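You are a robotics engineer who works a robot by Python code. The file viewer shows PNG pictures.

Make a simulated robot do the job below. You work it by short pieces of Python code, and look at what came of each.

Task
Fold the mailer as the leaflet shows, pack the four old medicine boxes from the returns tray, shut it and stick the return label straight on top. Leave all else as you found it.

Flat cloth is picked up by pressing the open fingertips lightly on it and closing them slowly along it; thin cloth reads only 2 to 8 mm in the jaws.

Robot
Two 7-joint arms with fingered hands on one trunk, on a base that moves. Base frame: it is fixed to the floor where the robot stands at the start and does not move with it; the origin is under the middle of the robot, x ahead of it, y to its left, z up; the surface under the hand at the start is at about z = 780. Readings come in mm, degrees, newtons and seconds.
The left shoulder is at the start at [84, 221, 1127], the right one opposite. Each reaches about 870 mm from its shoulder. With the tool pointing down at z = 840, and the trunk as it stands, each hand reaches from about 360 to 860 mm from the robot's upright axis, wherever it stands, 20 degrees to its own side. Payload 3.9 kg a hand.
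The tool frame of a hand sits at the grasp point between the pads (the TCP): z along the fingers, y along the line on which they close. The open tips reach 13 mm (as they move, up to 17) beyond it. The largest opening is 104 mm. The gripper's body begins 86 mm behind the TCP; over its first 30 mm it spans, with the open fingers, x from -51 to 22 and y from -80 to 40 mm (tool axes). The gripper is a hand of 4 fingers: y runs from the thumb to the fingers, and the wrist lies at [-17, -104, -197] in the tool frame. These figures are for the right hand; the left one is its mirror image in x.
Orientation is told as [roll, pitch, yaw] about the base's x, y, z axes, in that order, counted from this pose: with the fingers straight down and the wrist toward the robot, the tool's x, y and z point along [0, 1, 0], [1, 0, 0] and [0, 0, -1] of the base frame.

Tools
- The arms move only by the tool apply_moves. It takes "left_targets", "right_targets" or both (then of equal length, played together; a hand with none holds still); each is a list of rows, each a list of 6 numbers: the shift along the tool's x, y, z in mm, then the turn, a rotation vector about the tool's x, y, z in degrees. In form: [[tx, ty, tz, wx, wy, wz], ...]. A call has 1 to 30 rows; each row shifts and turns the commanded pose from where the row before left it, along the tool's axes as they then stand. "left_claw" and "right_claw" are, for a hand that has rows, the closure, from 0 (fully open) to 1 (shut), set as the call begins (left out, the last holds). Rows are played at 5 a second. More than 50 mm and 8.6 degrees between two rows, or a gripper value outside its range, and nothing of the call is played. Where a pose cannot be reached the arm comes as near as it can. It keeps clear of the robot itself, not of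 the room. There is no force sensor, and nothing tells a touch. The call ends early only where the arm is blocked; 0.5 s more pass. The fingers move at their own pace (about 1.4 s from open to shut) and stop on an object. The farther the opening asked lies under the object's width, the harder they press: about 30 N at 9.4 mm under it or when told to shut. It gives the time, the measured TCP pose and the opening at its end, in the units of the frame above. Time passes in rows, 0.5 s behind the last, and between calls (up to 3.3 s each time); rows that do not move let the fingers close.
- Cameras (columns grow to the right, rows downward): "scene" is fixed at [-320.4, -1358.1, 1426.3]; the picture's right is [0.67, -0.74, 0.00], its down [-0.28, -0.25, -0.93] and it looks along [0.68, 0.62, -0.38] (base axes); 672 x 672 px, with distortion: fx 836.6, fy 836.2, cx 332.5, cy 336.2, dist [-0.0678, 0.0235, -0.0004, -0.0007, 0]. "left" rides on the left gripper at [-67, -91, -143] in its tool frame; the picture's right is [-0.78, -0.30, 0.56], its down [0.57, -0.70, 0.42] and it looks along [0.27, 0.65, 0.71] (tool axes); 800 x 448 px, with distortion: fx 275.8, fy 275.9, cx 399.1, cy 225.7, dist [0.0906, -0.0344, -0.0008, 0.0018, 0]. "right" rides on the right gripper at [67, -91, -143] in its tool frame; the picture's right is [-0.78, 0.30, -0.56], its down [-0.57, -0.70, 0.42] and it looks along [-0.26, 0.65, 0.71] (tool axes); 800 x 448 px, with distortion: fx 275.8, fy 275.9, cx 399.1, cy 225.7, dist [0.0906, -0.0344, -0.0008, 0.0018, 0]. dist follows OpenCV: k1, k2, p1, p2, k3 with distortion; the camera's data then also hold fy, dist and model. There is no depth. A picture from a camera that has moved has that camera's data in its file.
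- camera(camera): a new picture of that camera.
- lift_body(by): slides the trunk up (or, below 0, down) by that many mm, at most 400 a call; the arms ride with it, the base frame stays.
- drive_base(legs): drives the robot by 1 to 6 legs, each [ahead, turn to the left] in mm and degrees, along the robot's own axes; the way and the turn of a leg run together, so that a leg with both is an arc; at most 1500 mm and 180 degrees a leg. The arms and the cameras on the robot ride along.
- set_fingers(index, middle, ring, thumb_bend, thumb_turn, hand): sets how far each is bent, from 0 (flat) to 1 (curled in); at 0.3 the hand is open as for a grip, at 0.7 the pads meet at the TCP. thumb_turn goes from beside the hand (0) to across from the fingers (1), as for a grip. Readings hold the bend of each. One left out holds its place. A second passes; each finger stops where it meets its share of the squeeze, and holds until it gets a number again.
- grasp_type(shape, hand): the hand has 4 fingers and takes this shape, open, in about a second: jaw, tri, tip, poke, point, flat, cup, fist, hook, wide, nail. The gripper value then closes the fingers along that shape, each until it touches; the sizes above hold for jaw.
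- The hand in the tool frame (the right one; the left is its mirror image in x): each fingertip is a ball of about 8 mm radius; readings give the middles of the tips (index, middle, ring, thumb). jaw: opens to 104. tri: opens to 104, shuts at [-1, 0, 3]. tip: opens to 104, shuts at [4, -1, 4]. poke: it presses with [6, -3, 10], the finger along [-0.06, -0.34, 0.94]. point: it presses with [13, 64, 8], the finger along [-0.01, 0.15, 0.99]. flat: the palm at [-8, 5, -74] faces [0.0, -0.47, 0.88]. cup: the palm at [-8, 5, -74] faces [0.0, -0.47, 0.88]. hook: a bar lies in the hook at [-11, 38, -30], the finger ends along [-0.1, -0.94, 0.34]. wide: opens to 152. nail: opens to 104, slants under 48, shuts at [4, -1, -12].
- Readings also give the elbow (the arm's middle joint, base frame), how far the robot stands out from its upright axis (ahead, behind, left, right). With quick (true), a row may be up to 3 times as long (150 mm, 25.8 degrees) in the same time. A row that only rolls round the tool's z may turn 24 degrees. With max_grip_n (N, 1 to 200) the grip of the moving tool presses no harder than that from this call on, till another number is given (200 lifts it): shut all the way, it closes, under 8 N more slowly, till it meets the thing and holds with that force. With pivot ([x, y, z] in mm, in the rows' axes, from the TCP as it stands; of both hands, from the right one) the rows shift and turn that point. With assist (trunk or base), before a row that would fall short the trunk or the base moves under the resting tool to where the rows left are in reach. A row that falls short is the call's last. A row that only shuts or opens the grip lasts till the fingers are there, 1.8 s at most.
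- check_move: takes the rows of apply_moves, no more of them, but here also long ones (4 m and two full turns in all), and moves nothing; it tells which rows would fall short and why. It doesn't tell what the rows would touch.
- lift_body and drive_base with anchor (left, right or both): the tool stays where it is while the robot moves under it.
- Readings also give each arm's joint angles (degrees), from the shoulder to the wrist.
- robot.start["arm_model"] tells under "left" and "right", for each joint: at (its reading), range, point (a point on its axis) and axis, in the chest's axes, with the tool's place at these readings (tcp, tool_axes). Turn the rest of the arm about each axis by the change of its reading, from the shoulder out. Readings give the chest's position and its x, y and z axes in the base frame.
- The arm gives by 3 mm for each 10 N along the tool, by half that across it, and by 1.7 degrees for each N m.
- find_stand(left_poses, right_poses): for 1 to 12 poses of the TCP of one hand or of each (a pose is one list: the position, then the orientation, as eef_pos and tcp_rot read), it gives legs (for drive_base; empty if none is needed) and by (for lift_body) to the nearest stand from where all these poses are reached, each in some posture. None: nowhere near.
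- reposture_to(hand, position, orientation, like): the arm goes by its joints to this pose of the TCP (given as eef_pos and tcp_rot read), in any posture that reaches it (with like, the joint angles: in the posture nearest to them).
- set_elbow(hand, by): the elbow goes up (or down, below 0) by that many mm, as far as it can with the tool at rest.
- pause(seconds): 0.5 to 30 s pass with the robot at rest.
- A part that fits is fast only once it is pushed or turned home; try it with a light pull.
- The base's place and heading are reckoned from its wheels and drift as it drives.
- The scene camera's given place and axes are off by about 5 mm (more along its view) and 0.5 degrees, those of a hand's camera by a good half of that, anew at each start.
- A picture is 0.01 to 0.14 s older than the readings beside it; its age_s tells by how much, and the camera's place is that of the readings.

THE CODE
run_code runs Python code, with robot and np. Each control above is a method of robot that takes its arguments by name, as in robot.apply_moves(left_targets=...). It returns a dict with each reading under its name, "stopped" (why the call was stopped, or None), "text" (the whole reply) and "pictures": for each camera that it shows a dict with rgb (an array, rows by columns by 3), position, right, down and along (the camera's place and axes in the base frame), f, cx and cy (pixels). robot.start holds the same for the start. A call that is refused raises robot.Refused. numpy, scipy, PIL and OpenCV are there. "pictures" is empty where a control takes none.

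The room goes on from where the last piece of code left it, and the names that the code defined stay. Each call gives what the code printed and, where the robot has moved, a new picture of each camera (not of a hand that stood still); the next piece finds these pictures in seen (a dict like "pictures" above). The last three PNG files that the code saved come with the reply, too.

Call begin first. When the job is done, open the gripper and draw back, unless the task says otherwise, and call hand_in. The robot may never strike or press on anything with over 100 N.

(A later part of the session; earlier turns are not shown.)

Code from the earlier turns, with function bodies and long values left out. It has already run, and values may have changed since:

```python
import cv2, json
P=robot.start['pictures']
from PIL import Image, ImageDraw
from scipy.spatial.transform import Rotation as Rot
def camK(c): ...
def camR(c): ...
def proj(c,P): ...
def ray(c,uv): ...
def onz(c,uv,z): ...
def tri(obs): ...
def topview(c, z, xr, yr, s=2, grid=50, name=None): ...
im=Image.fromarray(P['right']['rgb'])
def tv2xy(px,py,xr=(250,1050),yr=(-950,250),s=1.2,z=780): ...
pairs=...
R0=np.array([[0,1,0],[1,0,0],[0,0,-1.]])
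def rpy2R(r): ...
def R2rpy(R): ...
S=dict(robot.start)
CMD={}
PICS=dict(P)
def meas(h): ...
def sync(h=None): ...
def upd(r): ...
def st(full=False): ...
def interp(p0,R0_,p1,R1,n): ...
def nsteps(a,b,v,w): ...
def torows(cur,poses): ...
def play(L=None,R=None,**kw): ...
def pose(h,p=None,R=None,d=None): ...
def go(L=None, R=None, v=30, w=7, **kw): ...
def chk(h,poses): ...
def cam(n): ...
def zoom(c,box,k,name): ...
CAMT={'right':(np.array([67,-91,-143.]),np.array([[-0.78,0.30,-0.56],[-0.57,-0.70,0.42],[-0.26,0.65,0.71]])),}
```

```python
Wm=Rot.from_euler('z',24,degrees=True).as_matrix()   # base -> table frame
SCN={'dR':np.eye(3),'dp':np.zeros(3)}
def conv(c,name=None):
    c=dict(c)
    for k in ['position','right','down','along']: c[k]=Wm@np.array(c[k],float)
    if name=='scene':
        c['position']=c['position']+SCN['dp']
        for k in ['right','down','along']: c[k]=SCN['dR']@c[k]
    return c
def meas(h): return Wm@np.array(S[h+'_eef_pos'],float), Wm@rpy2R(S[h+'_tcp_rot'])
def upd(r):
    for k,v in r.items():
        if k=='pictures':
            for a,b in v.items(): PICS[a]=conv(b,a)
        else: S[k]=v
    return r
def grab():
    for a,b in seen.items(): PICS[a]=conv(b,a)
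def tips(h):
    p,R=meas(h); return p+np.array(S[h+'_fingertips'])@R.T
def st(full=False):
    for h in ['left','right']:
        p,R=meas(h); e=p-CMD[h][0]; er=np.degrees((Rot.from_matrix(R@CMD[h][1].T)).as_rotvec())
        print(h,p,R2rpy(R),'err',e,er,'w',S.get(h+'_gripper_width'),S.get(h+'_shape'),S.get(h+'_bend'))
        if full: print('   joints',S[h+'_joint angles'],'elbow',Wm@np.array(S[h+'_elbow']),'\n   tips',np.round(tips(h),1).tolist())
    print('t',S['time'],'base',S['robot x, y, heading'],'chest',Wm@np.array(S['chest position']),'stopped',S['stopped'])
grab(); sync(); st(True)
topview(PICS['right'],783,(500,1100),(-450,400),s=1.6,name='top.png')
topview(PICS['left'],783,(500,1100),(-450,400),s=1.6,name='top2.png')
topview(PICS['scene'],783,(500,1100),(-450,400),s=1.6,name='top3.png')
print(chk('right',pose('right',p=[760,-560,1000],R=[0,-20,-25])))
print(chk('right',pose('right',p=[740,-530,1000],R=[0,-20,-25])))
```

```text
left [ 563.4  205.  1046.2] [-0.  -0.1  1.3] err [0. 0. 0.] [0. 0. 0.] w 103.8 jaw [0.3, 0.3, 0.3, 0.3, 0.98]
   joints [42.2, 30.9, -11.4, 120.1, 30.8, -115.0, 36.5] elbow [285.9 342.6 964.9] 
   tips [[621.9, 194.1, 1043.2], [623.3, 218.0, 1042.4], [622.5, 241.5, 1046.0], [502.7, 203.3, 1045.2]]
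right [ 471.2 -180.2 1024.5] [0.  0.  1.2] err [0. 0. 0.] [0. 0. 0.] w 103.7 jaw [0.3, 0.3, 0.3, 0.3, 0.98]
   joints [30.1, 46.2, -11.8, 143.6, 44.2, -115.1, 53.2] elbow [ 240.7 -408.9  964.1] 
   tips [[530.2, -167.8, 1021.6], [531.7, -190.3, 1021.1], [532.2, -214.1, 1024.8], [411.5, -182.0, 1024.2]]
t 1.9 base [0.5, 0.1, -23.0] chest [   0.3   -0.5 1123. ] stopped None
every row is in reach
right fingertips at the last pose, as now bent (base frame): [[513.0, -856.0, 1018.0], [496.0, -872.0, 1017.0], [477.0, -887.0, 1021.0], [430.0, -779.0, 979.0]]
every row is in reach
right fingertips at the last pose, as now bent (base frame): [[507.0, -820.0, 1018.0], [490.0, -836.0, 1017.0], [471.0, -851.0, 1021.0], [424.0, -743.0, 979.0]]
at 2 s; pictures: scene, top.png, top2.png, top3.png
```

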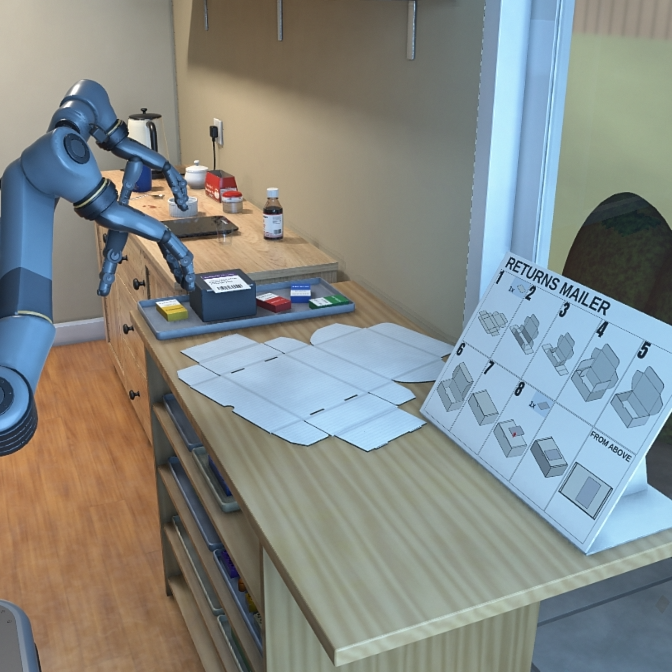

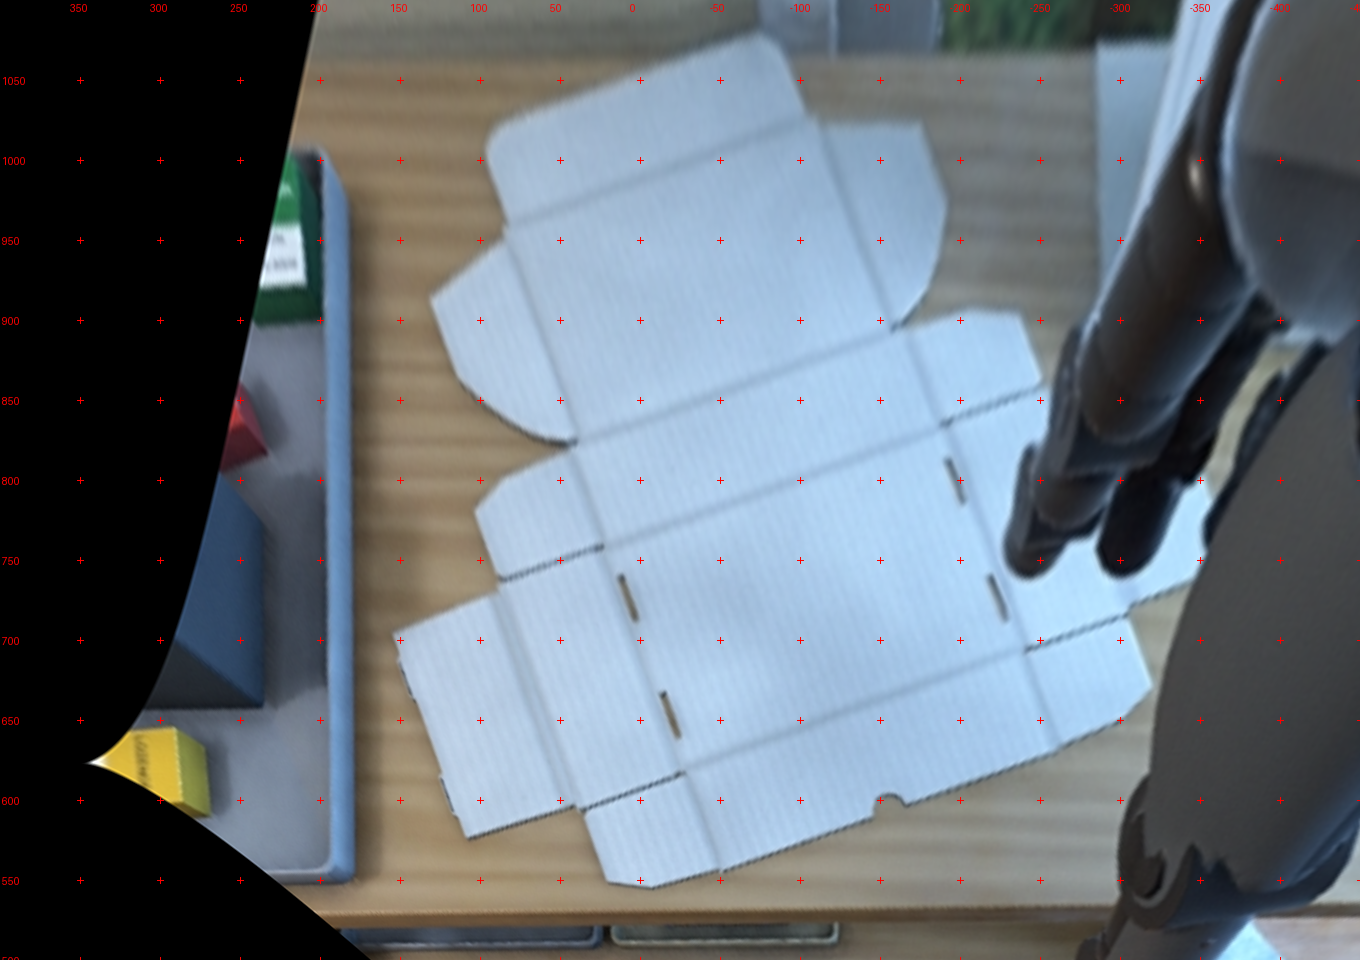

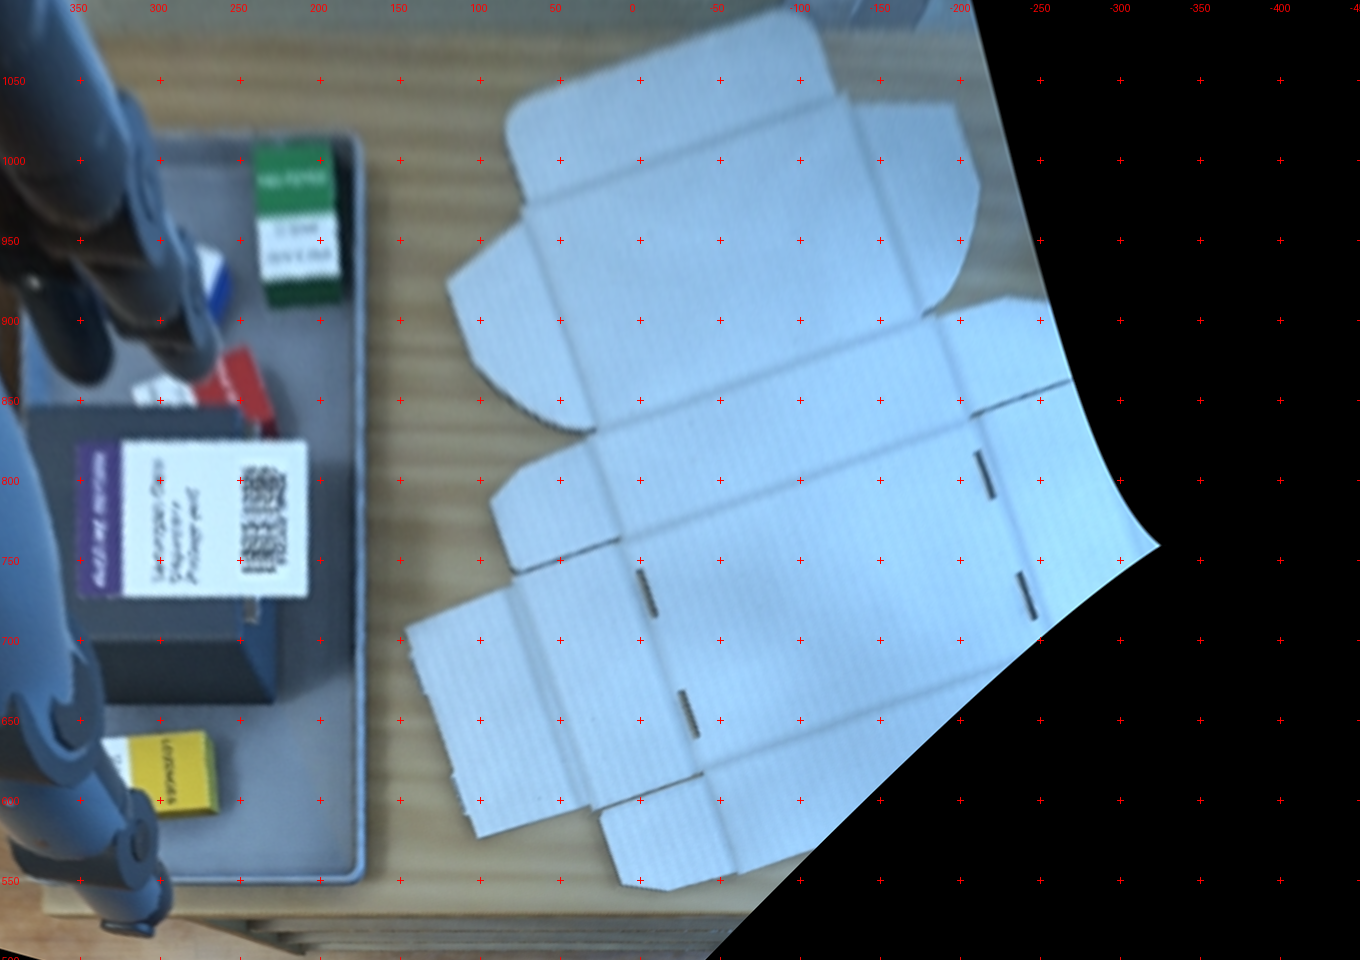

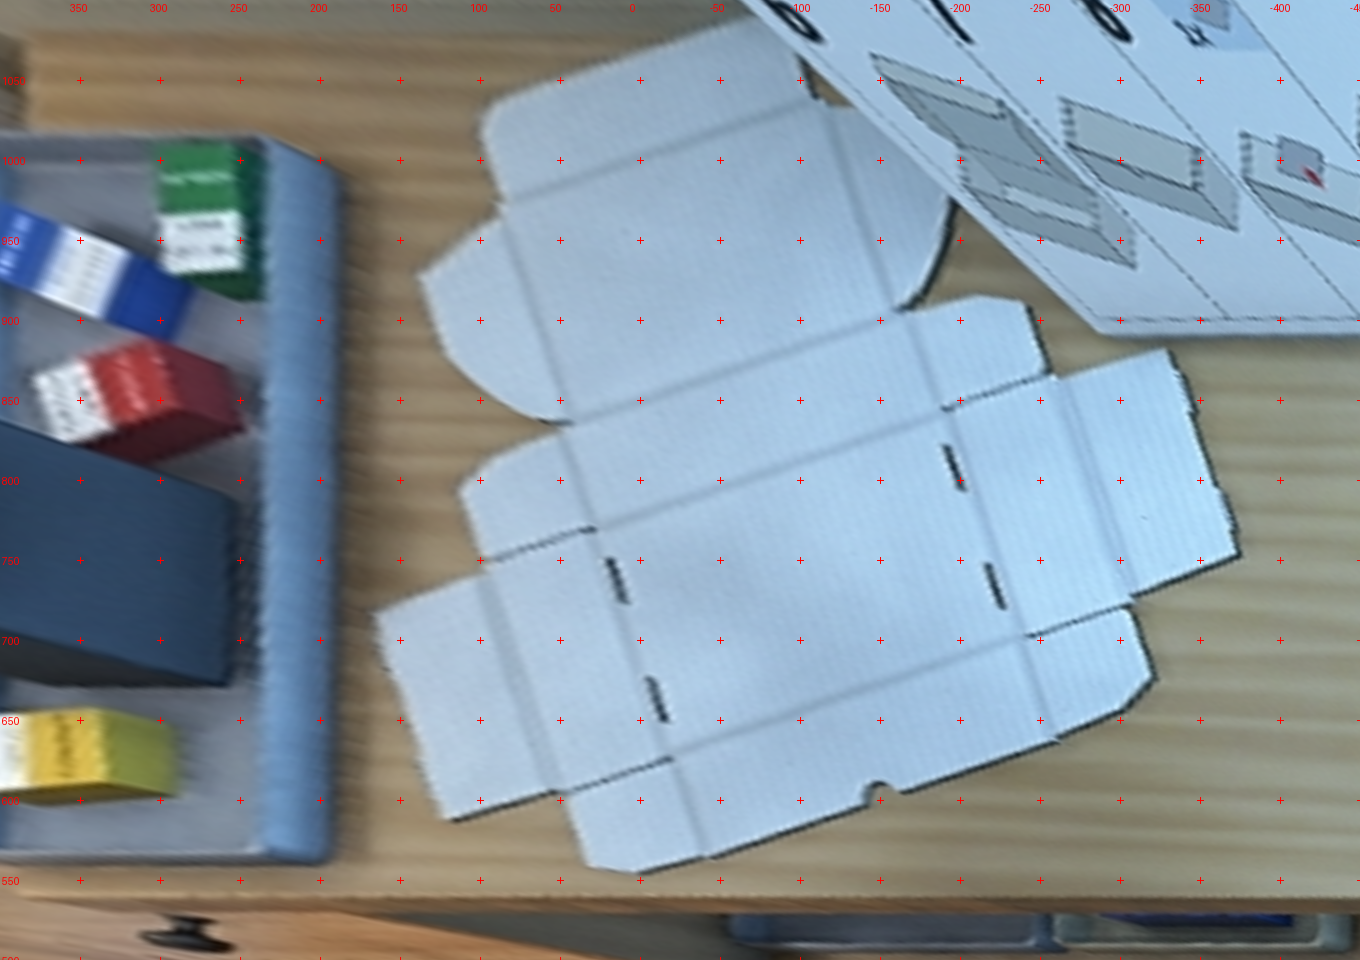

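```python
CAL=[]
def keep(h):
    c=cam(h); CAL.append((h,c,meas(h) if h!='scene' else None)); return c
keep('left');keep('right');keep('scene')
def planeview(c,o,ex,ey,w,hh,s,name=None):
    A,B=np.meshgrid(np.arange(0,w,1/s),np.arange(0,hh,1/s))
    Pp=np.array(o,float)+A[...,None]*np.array(ex,float)+B[...,None]*np.array(ey,float)
    uv=np.nan_to_num(proj(c,Pp),nan=-10).astype(np.float32)
    im=Image.fromarray(cv2.remap(c['rgb'],uv[...,0],uv[...,1],cv2.INTER_CUBIC))
    if name: im.save(name)
    return im
go(R=pose('right',p=[640,-400,1020],R=[0,-10,-10])); keep('right')
go(R=pose('right',p=[760,-560,980],R=[0,-20,-30])); c=keep('right'); st(True)
```

```text
left [ 563.7  205.3 1045.9] [-0.  -0.1  1.3] err [ 0.3  0.3 -0.3] [0. 0. 0.] w 103.8 jaw [0.3, 0.3, 0.3, 0.3, 0.98]
   joints [42.2, 30.9, -11.4, 120.2, 30.7, -115.0, 36.5] elbow [285.9 342.6 964.9] 
   tips [[622.2, 194.5, 1042.9], [623.5, 218.3, 1042.1], [622.8, 241.9, 1045.7], [502.9, 203.7, 1044.9]]
right [ 757.7 -560.1  978.5] [ -0.  -19.7 -29.8] err [-2.3 -0.1 -1.5] [0.1 0.3 0.2] w 103.6 jaw [0.3, 0.3, 0.3, 0.3, 0.98]
   joints [43.7, 51.5, -12.0, 62.3, 22.6, -56.1, 34.4] elbow [ 281.6 -411.1 1026.3] 
   tips [[812.5, -578.6, 995.7], [802.2, -598.8, 995.6], [789.3, -618.8, 999.1], [708.7, -532.6, 958.1]]
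t 6.3 base [0.5, 0.1, -23.0] chest [   0.5   -0.2 1122.9] stopped None
at 6 s; pictures: scene, right
```

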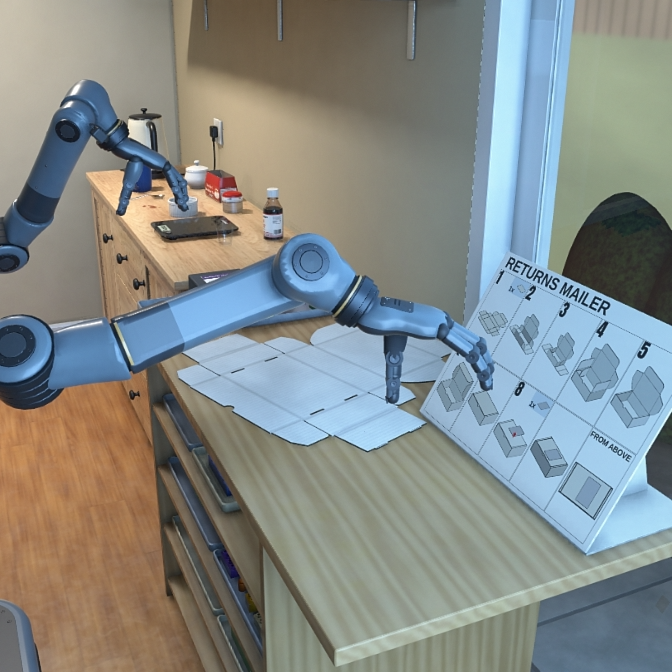

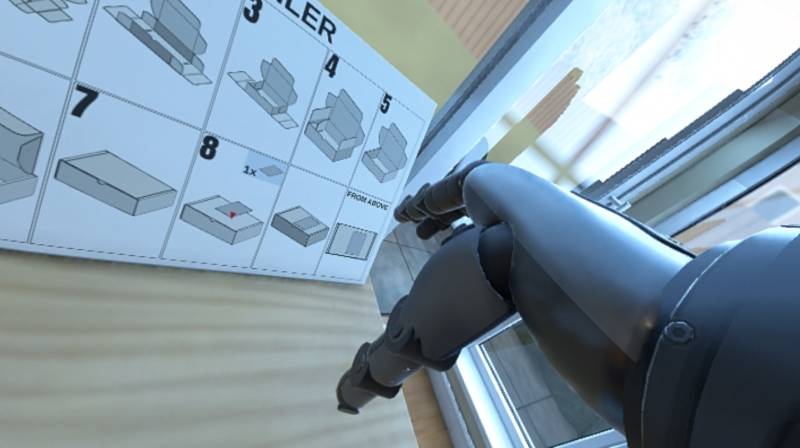

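```python
c1=PICS['right']
p,e=tri([(CAL[2][1],(510,252)),(CAL[1][1],(538,73))]); print(p,e)
o=np.array([p[0],-280,p[2]]); b=np.array([888,-280,783.]); ey=(b-o); Lh=np.linalg.norm(ey); ey/=Lh; print(Lh,ey)
planeview(c1,o-ey*10,[0,-1,0],ey,450,Lh+20,3,'l1.png')
go(R=pose('right',p=[800,-400,990],R=[0,-20,-15])); c2=keep('right')
planeview(c2,o-ey*10,[0,-1,0],ey,450,Lh+20,3,'l2.png'); st(True)
```

```text
[1046.7 -291.8 1041.5] [0.4, 0.4]
303.33456013498613 [-0.5  0.  -0.9]
left [ 563.4  204.9 1046.3] [-0.  -0.1  1.3] err [-0.1 -0.1  0.1] [0. 0. 0.] w 103.8 jaw [0.3, 0.3, 0.3, 0.3, 0.98]
   joints [42.2, 30.9, -11.4, 120.1, 30.8, -115.0, 36.5] elbow [285.9 342.6 964.9] 
   tips [[621.9, 194.0, 1043.3], [623.2, 217.8, 1042.5], [622.5, 241.4, 1046.1], [502.6, 203.2, 1045.3]]
right [ 800.1 -402.5  989.3] [  0.2 -20.  -15.2] err [ 0.1 -2.5 -0.7] [ 0.2 -0.  -0.1] w 103.6 jaw [0.3, 0.3, 0.3, 0.3, 0.98]
   joints [48.3, 44.0, -18.3, 69.4, 23.8, -58.5, 32.4] elbow [ 309.6 -378.9 1018.1] 
   tips [[857.6, -406.5, 1006.9], [852.8, -428.6, 1006.7], [845.4, -451.3, 1010.1], [745.8, -388.3, 968.6]]
t 8.1 base [0.5, 0.1, -23.0] chest [   0.2   -0.7 1122.8] stopped None
at 8 s; pictures: scene, right, l1.png, l2.png
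```

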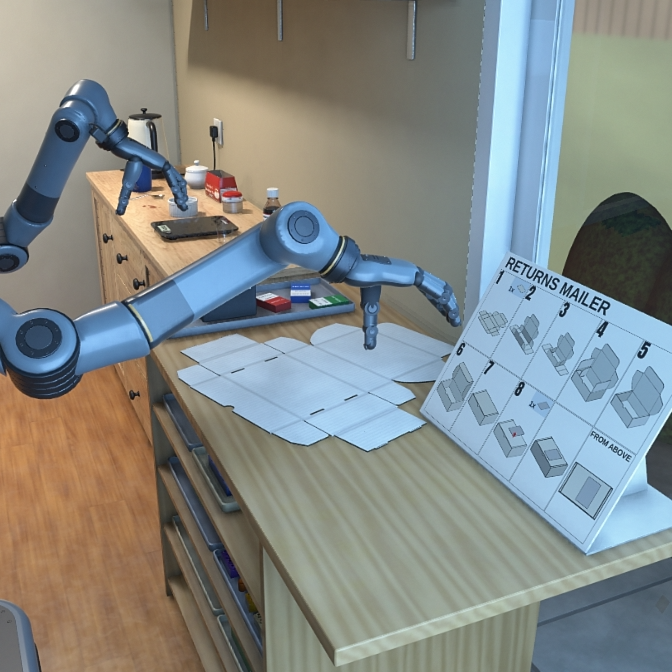

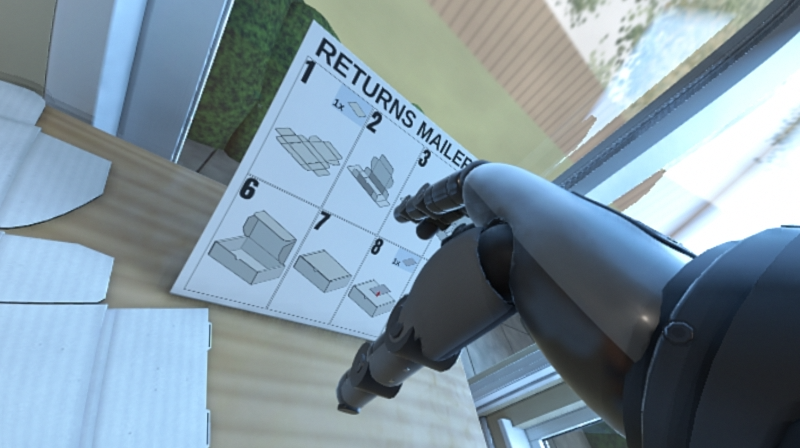

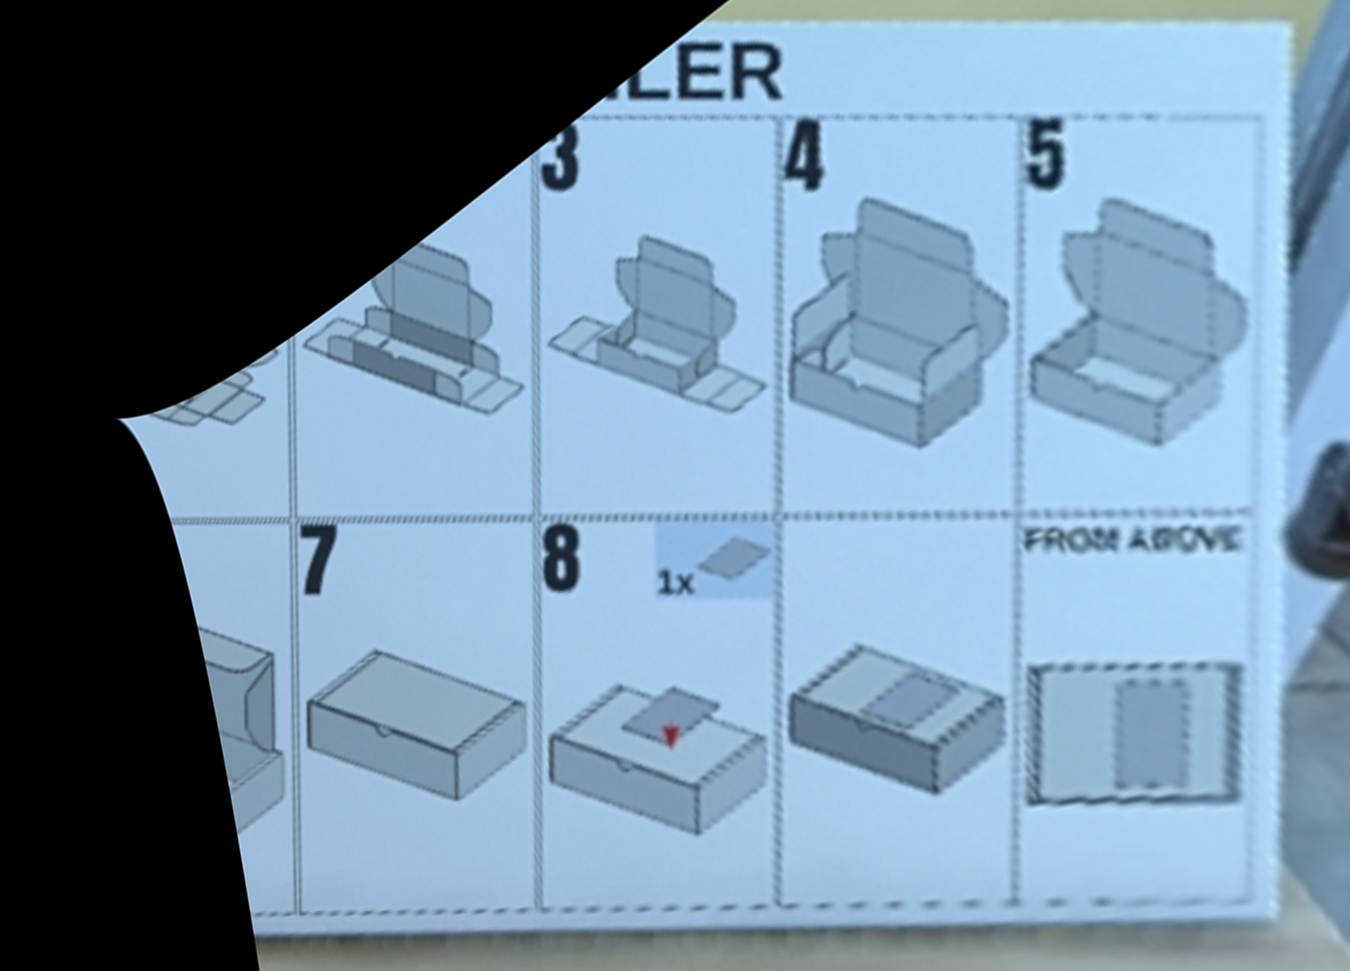

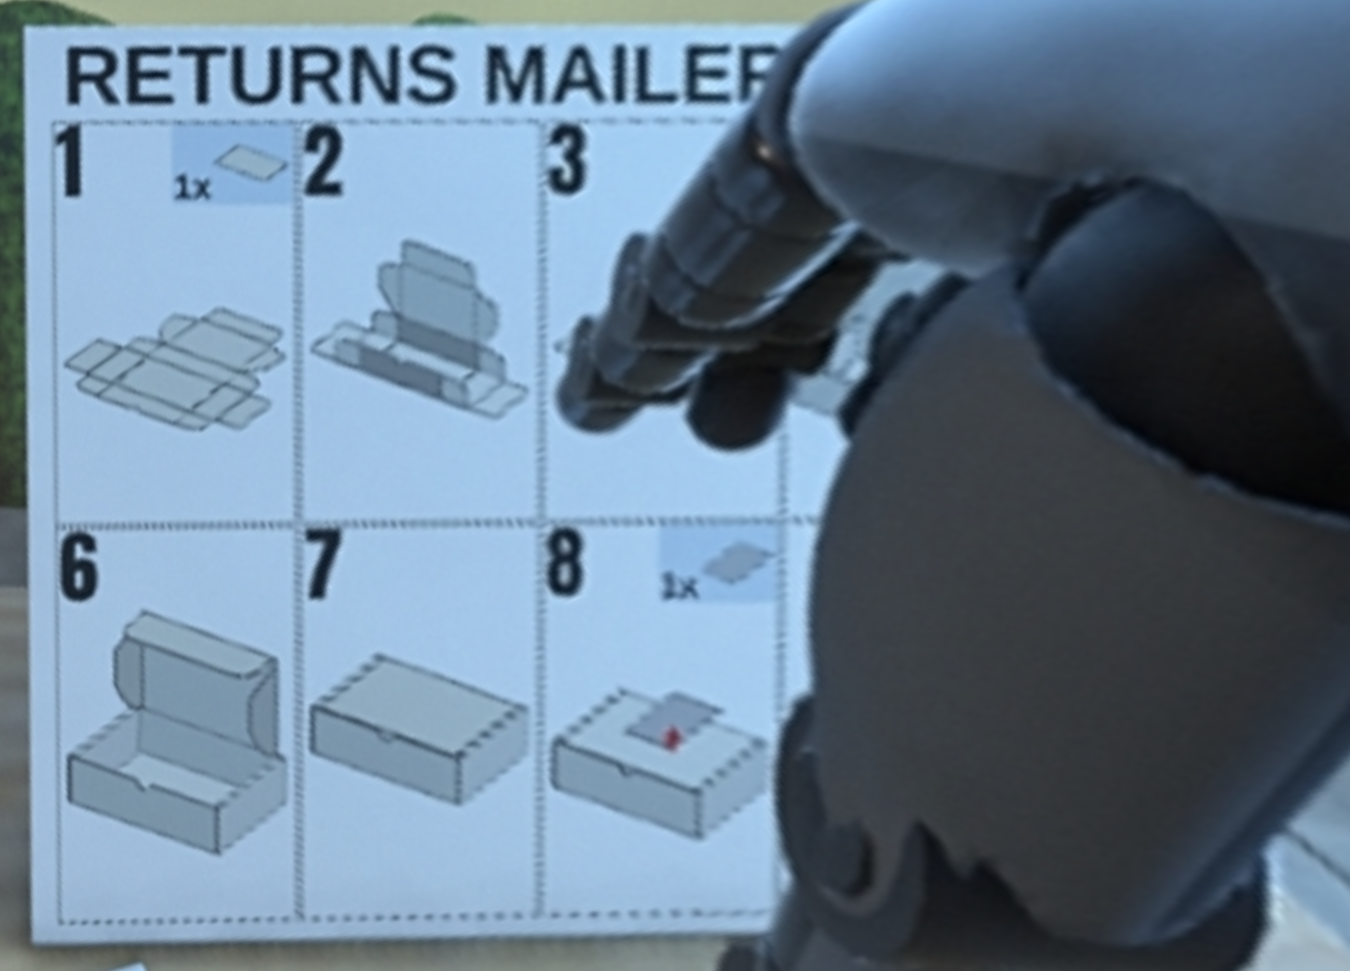

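```python
go(L=pose('left',p=[540,200,1020],R=[0,0,0]),R=pose('right',p=[540,-200,1020],R=[0,0,0]))
r=upd(robot.drive_base(legs=[[0,-60],[135,0],[0,59]])); sync(); st(True); print(S['stands out'])
print(Wm@np.r_[S['robot x, y, heading'][:2],0])
```

```text
left [ 610.3   83.5 1020.6] [ 0.1  0.  -0.3] err [0. 0. 0.] [0. 0. 0.] w 103.8 jaw [0.3, 0.3, 0.3, 0.3, 0.98]
   joints [38.4, 50.1, -19.2, 128.7, 45.7, -103.6, 50.0] elbow [ 319.5  308.8 1004. ] 
   tips [[668.5, 71.0, 1017.5], [670.5, 94.7, 1016.7], [670.4, 118.3, 1020.4], [549.5, 83.5, 1019.7]]
right [ 610.9 -314.7 1021.6] [ 0.1 -0.2 -0.1] err [0. 0. 0.] [0. 0. 0.] w 103.6 jaw [0.3, 0.3, 0.3, 0.3, 0.98]
   joints [34.9, 51.5, -15.3, 130.4, 45.8, -104.4, 50.0] elbow [ 322.4 -535.3  996.1] 
   tips [[670.2, -303.6, 1018.9], [671.1, -326.2, 1018.4], [671.1, -350.0, 1022.0], [551.1, -315.1, 1021.1]]
t 17.7 base [16.0, -131.4, -23.0] chest [  69.  -114.1 1121. ] stopped None
[623.0, 243.0, 493.0, 503.0]
[  68.1 -113.5    0. ]
at 18 s; pictures: scene, right, left
```

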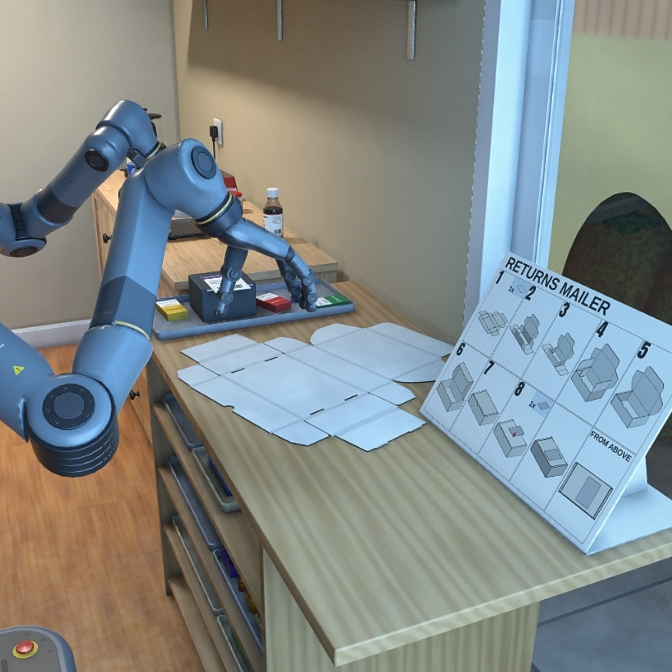

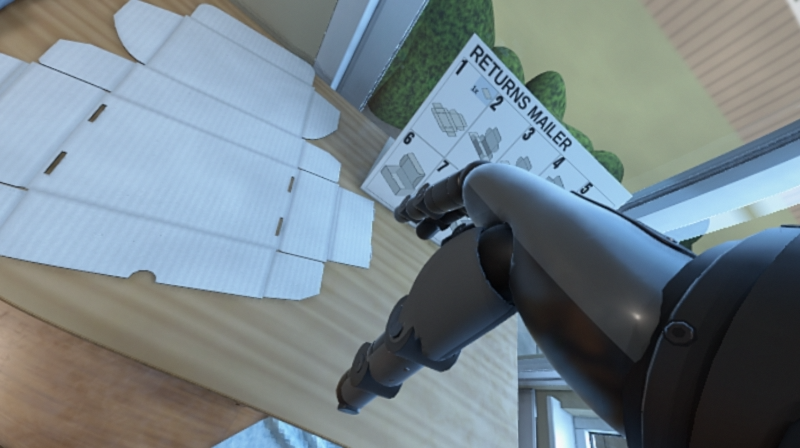

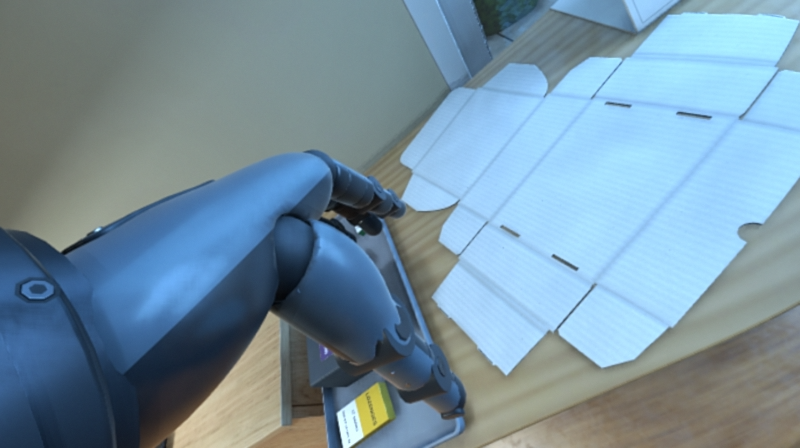

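```python
CAL=[]
def settle(t=0.5): upd(robot.pause(seconds=t))
keep('scene');keep('left');keep('right')
seq=[(([700,120,960],[0,0,-10]),([700,-330,960],[0,0,10])),
     (([800,80,1000],[0,15,10]),([790,-300,1000],[0,15,-10])),
     (([650,130,1080],[0,10,-25]),([650,-360,1080],[0,10,25])),
     (([640,20,900],[0,0,10]),([680,-280,900],[0,0,-10]))]
for l,r in seq:
    go(L=pose('left',*l),R=pose('right',*r)); settle(1.0); keep('left');keep('right'); st()
ims=[topview(c,783,(500,1100),(-420,200),s=0.7,grid=100) for h,c,m in CAL]
W_=Image.new('RGB',(434*4,420*3))
for i,im in enumerate(ims): W_.paste(im,((i%4)*434,(i//4)*420))
W_.save('m.png')
```

```text
left [700.4 122.7 959.5] [ -0.1  -0.2 -10. ] err [ 0.4  2.7 -0.5] [-0.1 -0.2 -0. ] w 103.8 jaw [0.3, 0.3, 0.3, 0.3, 0.98]
right [ 698.9 -332.4  959.3] [ 0.1  0.2 10.2] err [-1.1 -2.4 -0.7] [0.1 0.2 0.2] w 103.6 jaw [0.3, 0.3, 0.3, 0.3, 0.98]
t 20.5 base [16.0, -131.4, -23.0] chest [  69.  -113.9 1121. ] stopped None
left [801.1  80.6 998.2] [-0.2 14.9  9.8] err [ 1.1  0.6 -1.8] [-0.2 -0.1 -0.1] w 103.8 jaw [0.3, 0.3, 0.3, 0.3, 0.98]
right [ 788.1 -301.8  998.9] [ 0.1 15.3 -9.9] err [-1.9 -1.8 -1.1] [0.1 0.3 0.1] w 103.6 jaw [0.3, 0.3, 0.3, 0.3, 0.98]
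t 23.4 base [16.0, -131.4, -23.0] chest [  69.1 -113.9 1121. ] stopped None
left [ 648.6  133.  1078.7] [  0.1  10.  -25.2] err [-1.4  3.  -1.3] [ 0.1 -0.  -0.2] w 103.8 jaw [0.3, 0.3, 0.3, 0.3, 0.98]
right [ 650.  -359.  1081.5] [ 0.4 10.1 25.2] err [0.  1.  1.5] [0.3 0.3 0.1] w 103.6 jaw [0.3, 0.3, 0.3, 0.3, 0.98]
t 26.7 base [16.0, -131.4, -23.0] chest [  70.6 -114.  1125.1] stopped None
left [641.2  18.8 900.4] [0.2 0.1 9.6] err [ 1.2 -1.2  0.4] [ 0.2  0.1 -0.4] w 103.8 jaw [0.3, 0.3, 0.3, 0.3, 0.98]
right [ 680.2 -279.6  898.7] [-0.1  0.  -9.6] err [ 0.2  0.4 -1.3] [-0.1  0.   0.4] w 103.6 jaw [0.3, 0.3, 0.3, 0.3, 0.98]
t 30.5 base [16.0, -131.4, -23.0] chest [  68.2 -113.6 1123.5] stopped None
at 31 s; pictures: scene, right, left, m.png
```

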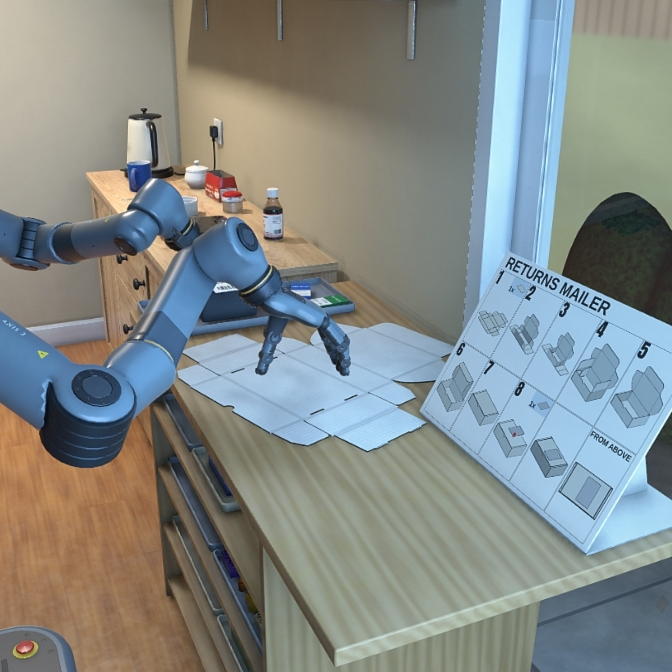

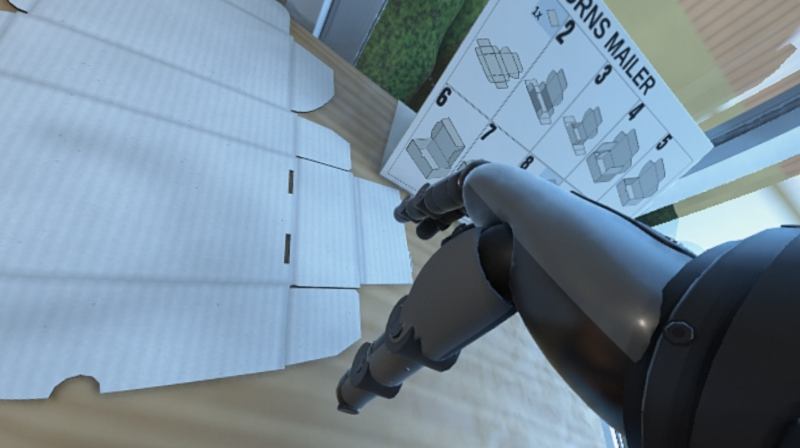

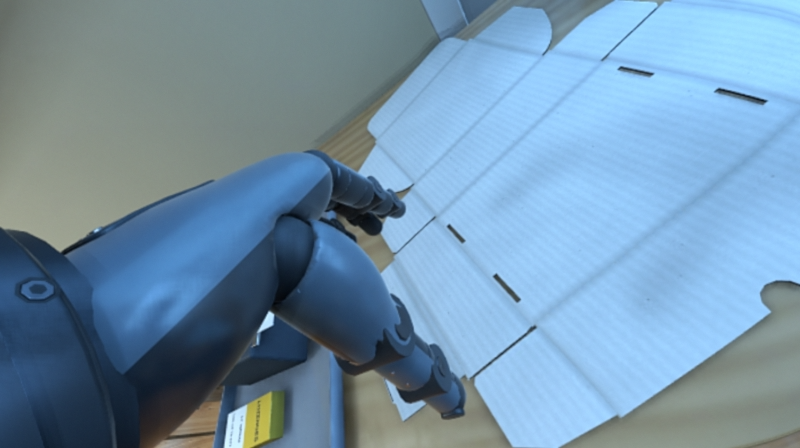

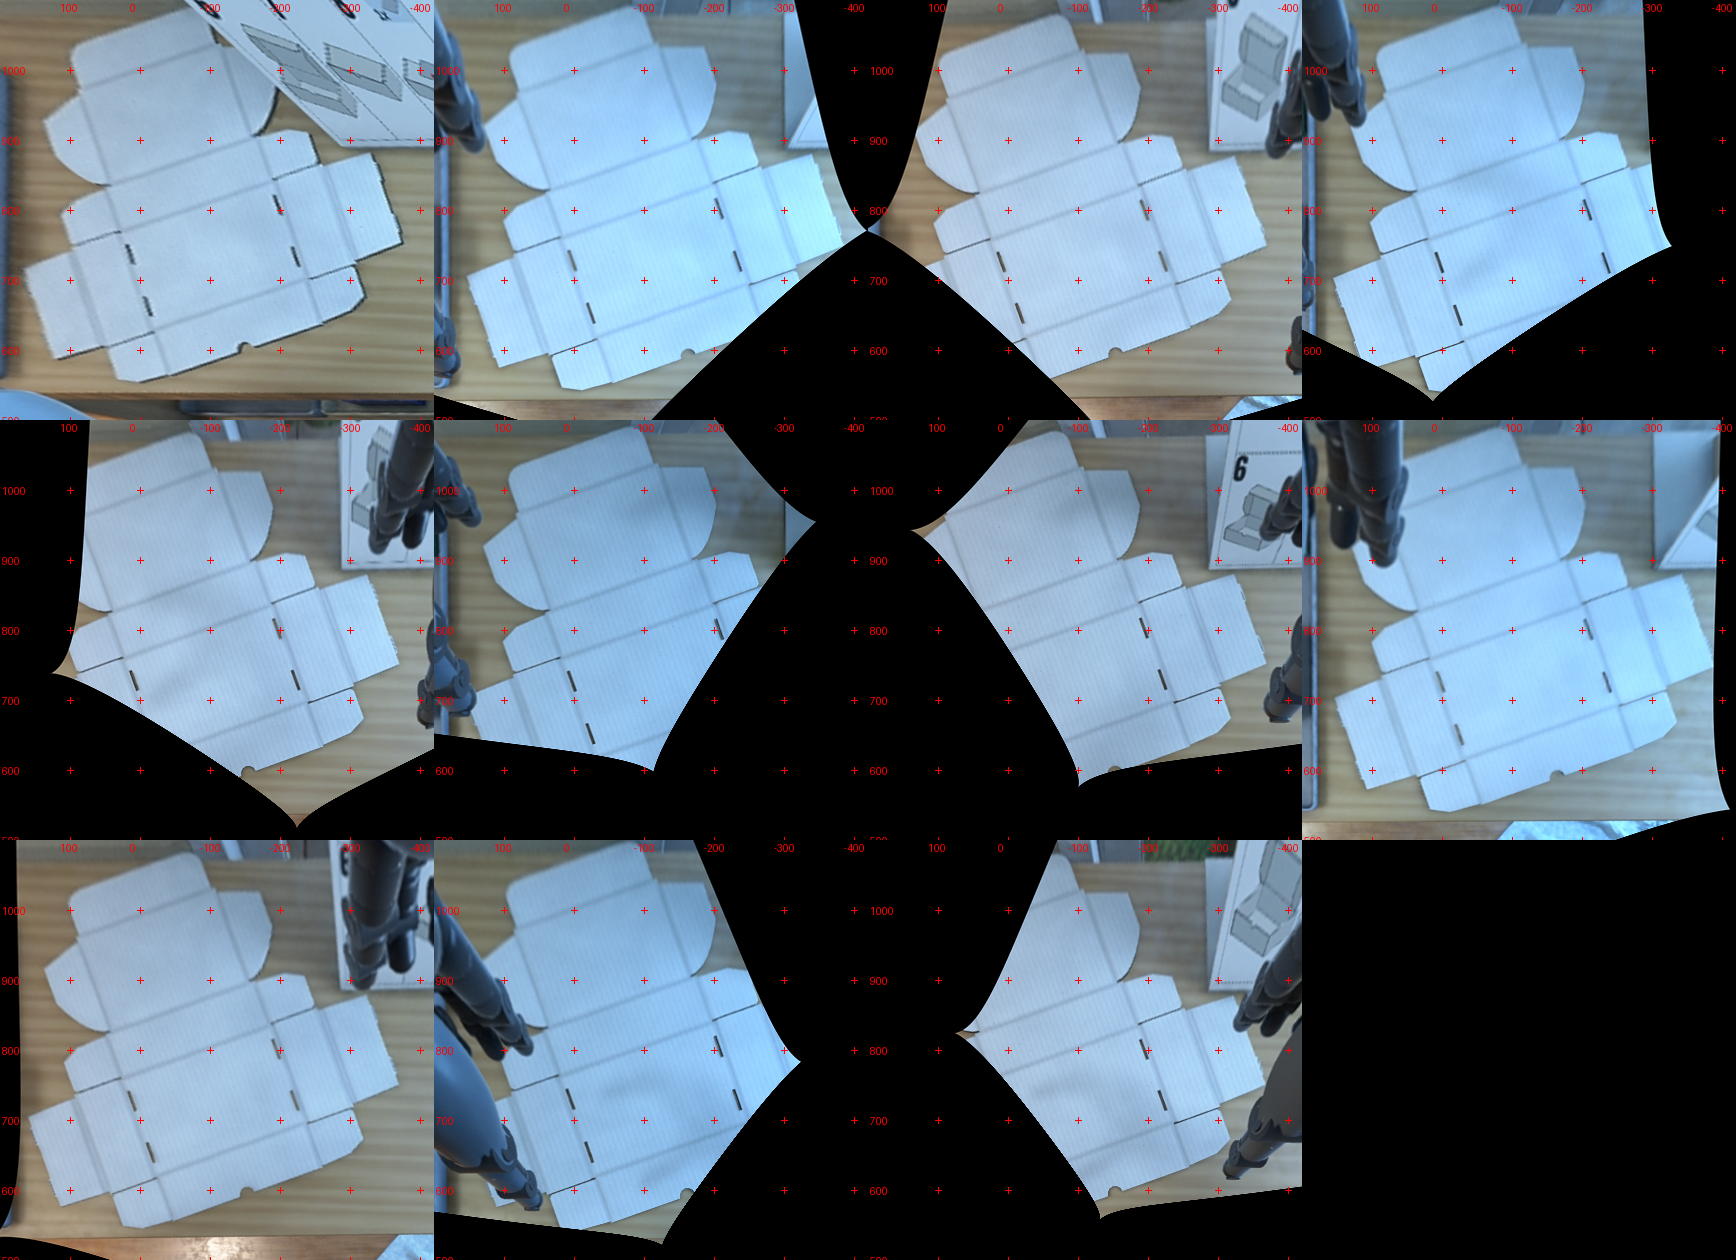

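```python
from scipy.optimize import least_squares
XR,YR,SC=(480,1130),(-430,210),2
def tvarr(c,z=783): return np.array(topview(c,z,XR,YR,s=SC,grid=0)).astype(np.float32)
TV=[tvarr(c) for h,c,m in CAL]
def feat(a):
    g=a[...,2]; return cv2.GaussianBlur(g,(0,0),1.2)-cv2.GaussianBlur(g,(0,0),12)
F=[feat(a) for a in TV]
ref=8
pts=[(729,11),(654,-15),(802,-193),(729,-220),(601,-152),(709,159),(581,115),(551,26),(598,42),(741,92),(785,108),(828,46),(916,137),(962,88),(1026,96),(1076,-80),(1026,-172),(900,-156),(912,-228),(865,-252),(880,-324),(752,-368),(676,-316),(718,-303),(762,28),(620,-21),(839,-185),(697,-236)]
OBS=[]
for j,(x,y) in enumerate(pts):
    r0=int((XR[1]-x)*SC); c0=int((YR[1]-y)*SC); hw=36; sr=36
    T=F[ref][r0-hw:r0+hw+1,c0-hw:c0+hw+1]
    for i in range(len(CAL)):
        if min(r0,c0)-hw-sr<0: continue
        A=F[i][r0-hw-sr:r0+hw+sr+1,c0-hw-sr:c0+hw+sr+1]
        res=cv2.matchTemplate(A,T,cv2.TM_CCOEFF_NORMED); _,mx,_,loc=cv2.minMaxLoc(res)
        if mx<0.72 or min(loc)<1 or loc[0]>=res.shape[1]-1 or loc[1]>=res.shape[0]-1: continue
        cx,cy=loc
        dx=0.5*(res[cy,cx-1]-res[cy,cx+1])/(res[cy,cx-1]-2*mx+res[cy,cx+1]); dy=0.5*(res[cy-1,cx]-res[cy+1,cx])/(res[cy-1,cx]-2*mx+res[cy+1,cx])
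        rr=r0-sr+cy+dy; cc=c0-sr+cx+dx
        if (TV[i][int(rr)-25:int(rr)+25,int(cc)-25:int(cc)+25].sum(-1)<5).any(): continue
        OBS.append((i,j,proj(CAL[i][1],[XR[1]-rr/SC,YR[1]-cc/SC,783])))
print(len(OBS),np.bincount([o[0] for o in OBS]))
def adj(c,x):
    # x: rotvec (deg) and shift (mm) in the camera's own axes
    R=camR(c); R2=Rot.from_rotvec(np.radians(x[:3])).as_matrix()@R
    d=dict(c); d['right'],d['down'],d['along']=R2; d['position']=c['position']+R.T@x[3:6]; return d
names={'left':0,'right':1,'scene':2}
def resid(x):
    cs=[adj(c,x[6*names[h]:6*names[h]+6]) for h,c,m in CAL]; z=x[18]; Q=x[19:].reshape(-1,2)
    r=[(proj(cs[i],[*Q[j],z])-uv)/0.5 for i,j,uv in OBS]
    pr=np.r_[x[0:3]/0.3,x[3:6]/2.5,x[6:9]/0.3,x[9:12]/2.5,x[12:15]/0.7,x[15:18]/8,(Q-np.array(pts)).ravel()/100]
    return np.r_[np.nan_to_num(np.concatenate(r)),pr]
x0=np.r_[np.zeros(18),783,np.array(pts,float).ravel()]
sol=least_squares(resid,x0,loss='soft_l1'); x=sol.x
print(np.round(x[:18].reshape(3,6),2).tolist(),x[18]); rr=resid(x)[:2*len(OBS)].reshape(-1,2)*0.5
for i in range(len(CAL)):
    m=[k for k,o in enumerate(OBS) if o[0]==i]; print(i,CAL[i][0],np.round(np.median(np.linalg.norm(rr[m],axis=1)),2),np.round(rr[m].mean(0),2).tolist())
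J=sol.jac; print(np.round(np.sqrt(np.diag(np.linalg.inv(J.T@J)))[:19],2).tolist())
```

```text
210 [24 24 20 20 16 15 12 24 28 14 13]
[[0.56, 0.35, 0.02, -0.59, 0.64, 9.35], [0.15, -0.13, 0.02, 0.43, -1.29, -0.49], [0.22, 0.3, 0.73, 1.82, -3.68, 0.34]] 781.4911700883603
0 scene 0.18 [-0.0, -0.0]
1 left 0.32 [-0.06, -0.17]
2 right 0.88 [0.16, -0.78]
3 left 0.4 [0.1, -0.3]
4 right 0.9 [-1.1, -0.2]
5 left 0.6 [-0.61, -0.05]
6 right 0.49 [0.05, 0.39]
7 left 0.55 [0.01, 0.48]
8 right 0.31 [0.06, 0.37]
9 left 0.69 [0.59, 0.03]
10 right 0.34 [0.25, 0.08]
[0.06, 0.07, 0.06, 0.83, 0.65, 0.65, 0.06, 0.07, 0.07, 0.8, 0.71, 0.76, 0.09, 0.1, 0.09, 2.76, 2.5, 2.7, 0.63]
at 31 s; pictures: none, as the robot has not moved
```

```python
ADJ={h:x[6*k:6*k+6].copy() for h,k in names.items()}
def conv(c,name=None):
    c=dict(c)
    for k in ['position','right','down','along']: c[k]=Wm@np.array(c[k],float)
    c['raw']={k:c[k] for k in ['position','right','down','along']}
    return adj(c,ADJ[name])
CAL2=[(h,adj(c,ADJ[h]),m) for h,c,m in CAL]
grab()
Q=x[19:].reshape(-1,2); print(Q[:5])
ctr=Q[:4].mean(0); dv=(Q[0]+Q[1]-Q[2]-Q[3])/2; th=np.degrees(np.arctan2(dv[1],dv[0]))-90; print(ctr,th,np.linalg.norm(dv))
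BOX={'c':np.r_[ctr,781.5],'th':th}
def bR(): return Rot.from_euler('z',BOX['th'],degrees=True).as_matrix()
def b2w(p): return BOX['c']+np.asarray(p,float)@bR().T
def w2b(p): return (np.asarray(p,float)-BOX['c'])@bR()
def boxview(c,z=0,xr=(-160,370),yr=(-280,280),s=2,grid=20,name=None):
    R=bR(); im=planeview(c,b2w([xr[1],yr[1],z]),-R[:,1],-R[:,0],yr[1]-yr[0],xr[1]-xr[0],s)
    d=ImageDraw.Draw(im)
    if grid:
        for x_ in np.arange(np.ceil(xr[0]/grid)*grid,xr[1],grid):
            r=(xr[1]-x_)*s; d.text((2,r-5),str(int(x_)),fill=(255,0,0))
            for y_ in np.arange(np.ceil(yr[0]/grid)*grid,yr[1],grid):
                cc=(yr[1]-y_)*s; d.line([(cc-1,r),(cc+1,r)],fill=(255,0,0)); d.line([(cc,r-1),(cc,r+1)],fill=(255,0,0))
        for y_ in np.arange(np.ceil(yr[0]/grid)*grid,yr[1],grid):
            d.text(((yr[1]-y_)*s-10,2),str(int(y_)),fill=(255,0,0))
    if name: im.save(name)
    return im
st_=np.stack([np.array(boxview(c,s=2.5,grid=0)).astype(float) for h,c,m in CAL2[1:]])
st_[st_.sum(-1)<5]=np.nan
med=np.nan_to_num(np.nanmedian(st_,0)).astype(np.uint8); Image.fromarray(med).save('med.png')
boxview(CAL2[10][1],xr=(-150,160),yr=(-280,-60),s=5,grid=10,name='d.png')
for h in ['left','right']:
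    print(h,proj(PICS[h],tips(h)))
```

```text
[[ 730.7    9.9]
 [ 655.3  -15.8]
 [ 803.9 -193.5]
 [ 730.9 -220.4]
 [ 602.4 -152.1]]
[ 730.2 -105. ] 20.02915525018757 217.17063718456475
left [[395.3 206.7]
 [371.5 223.6]
 [346.3 239. ]
 [445.9 390.3]]
right [[404.3 214.2]
 [425.8 229.9]
 [450.5 244.6]
 [358.2 387. ]]
at 31 s; pictures: med.png, d.png
```

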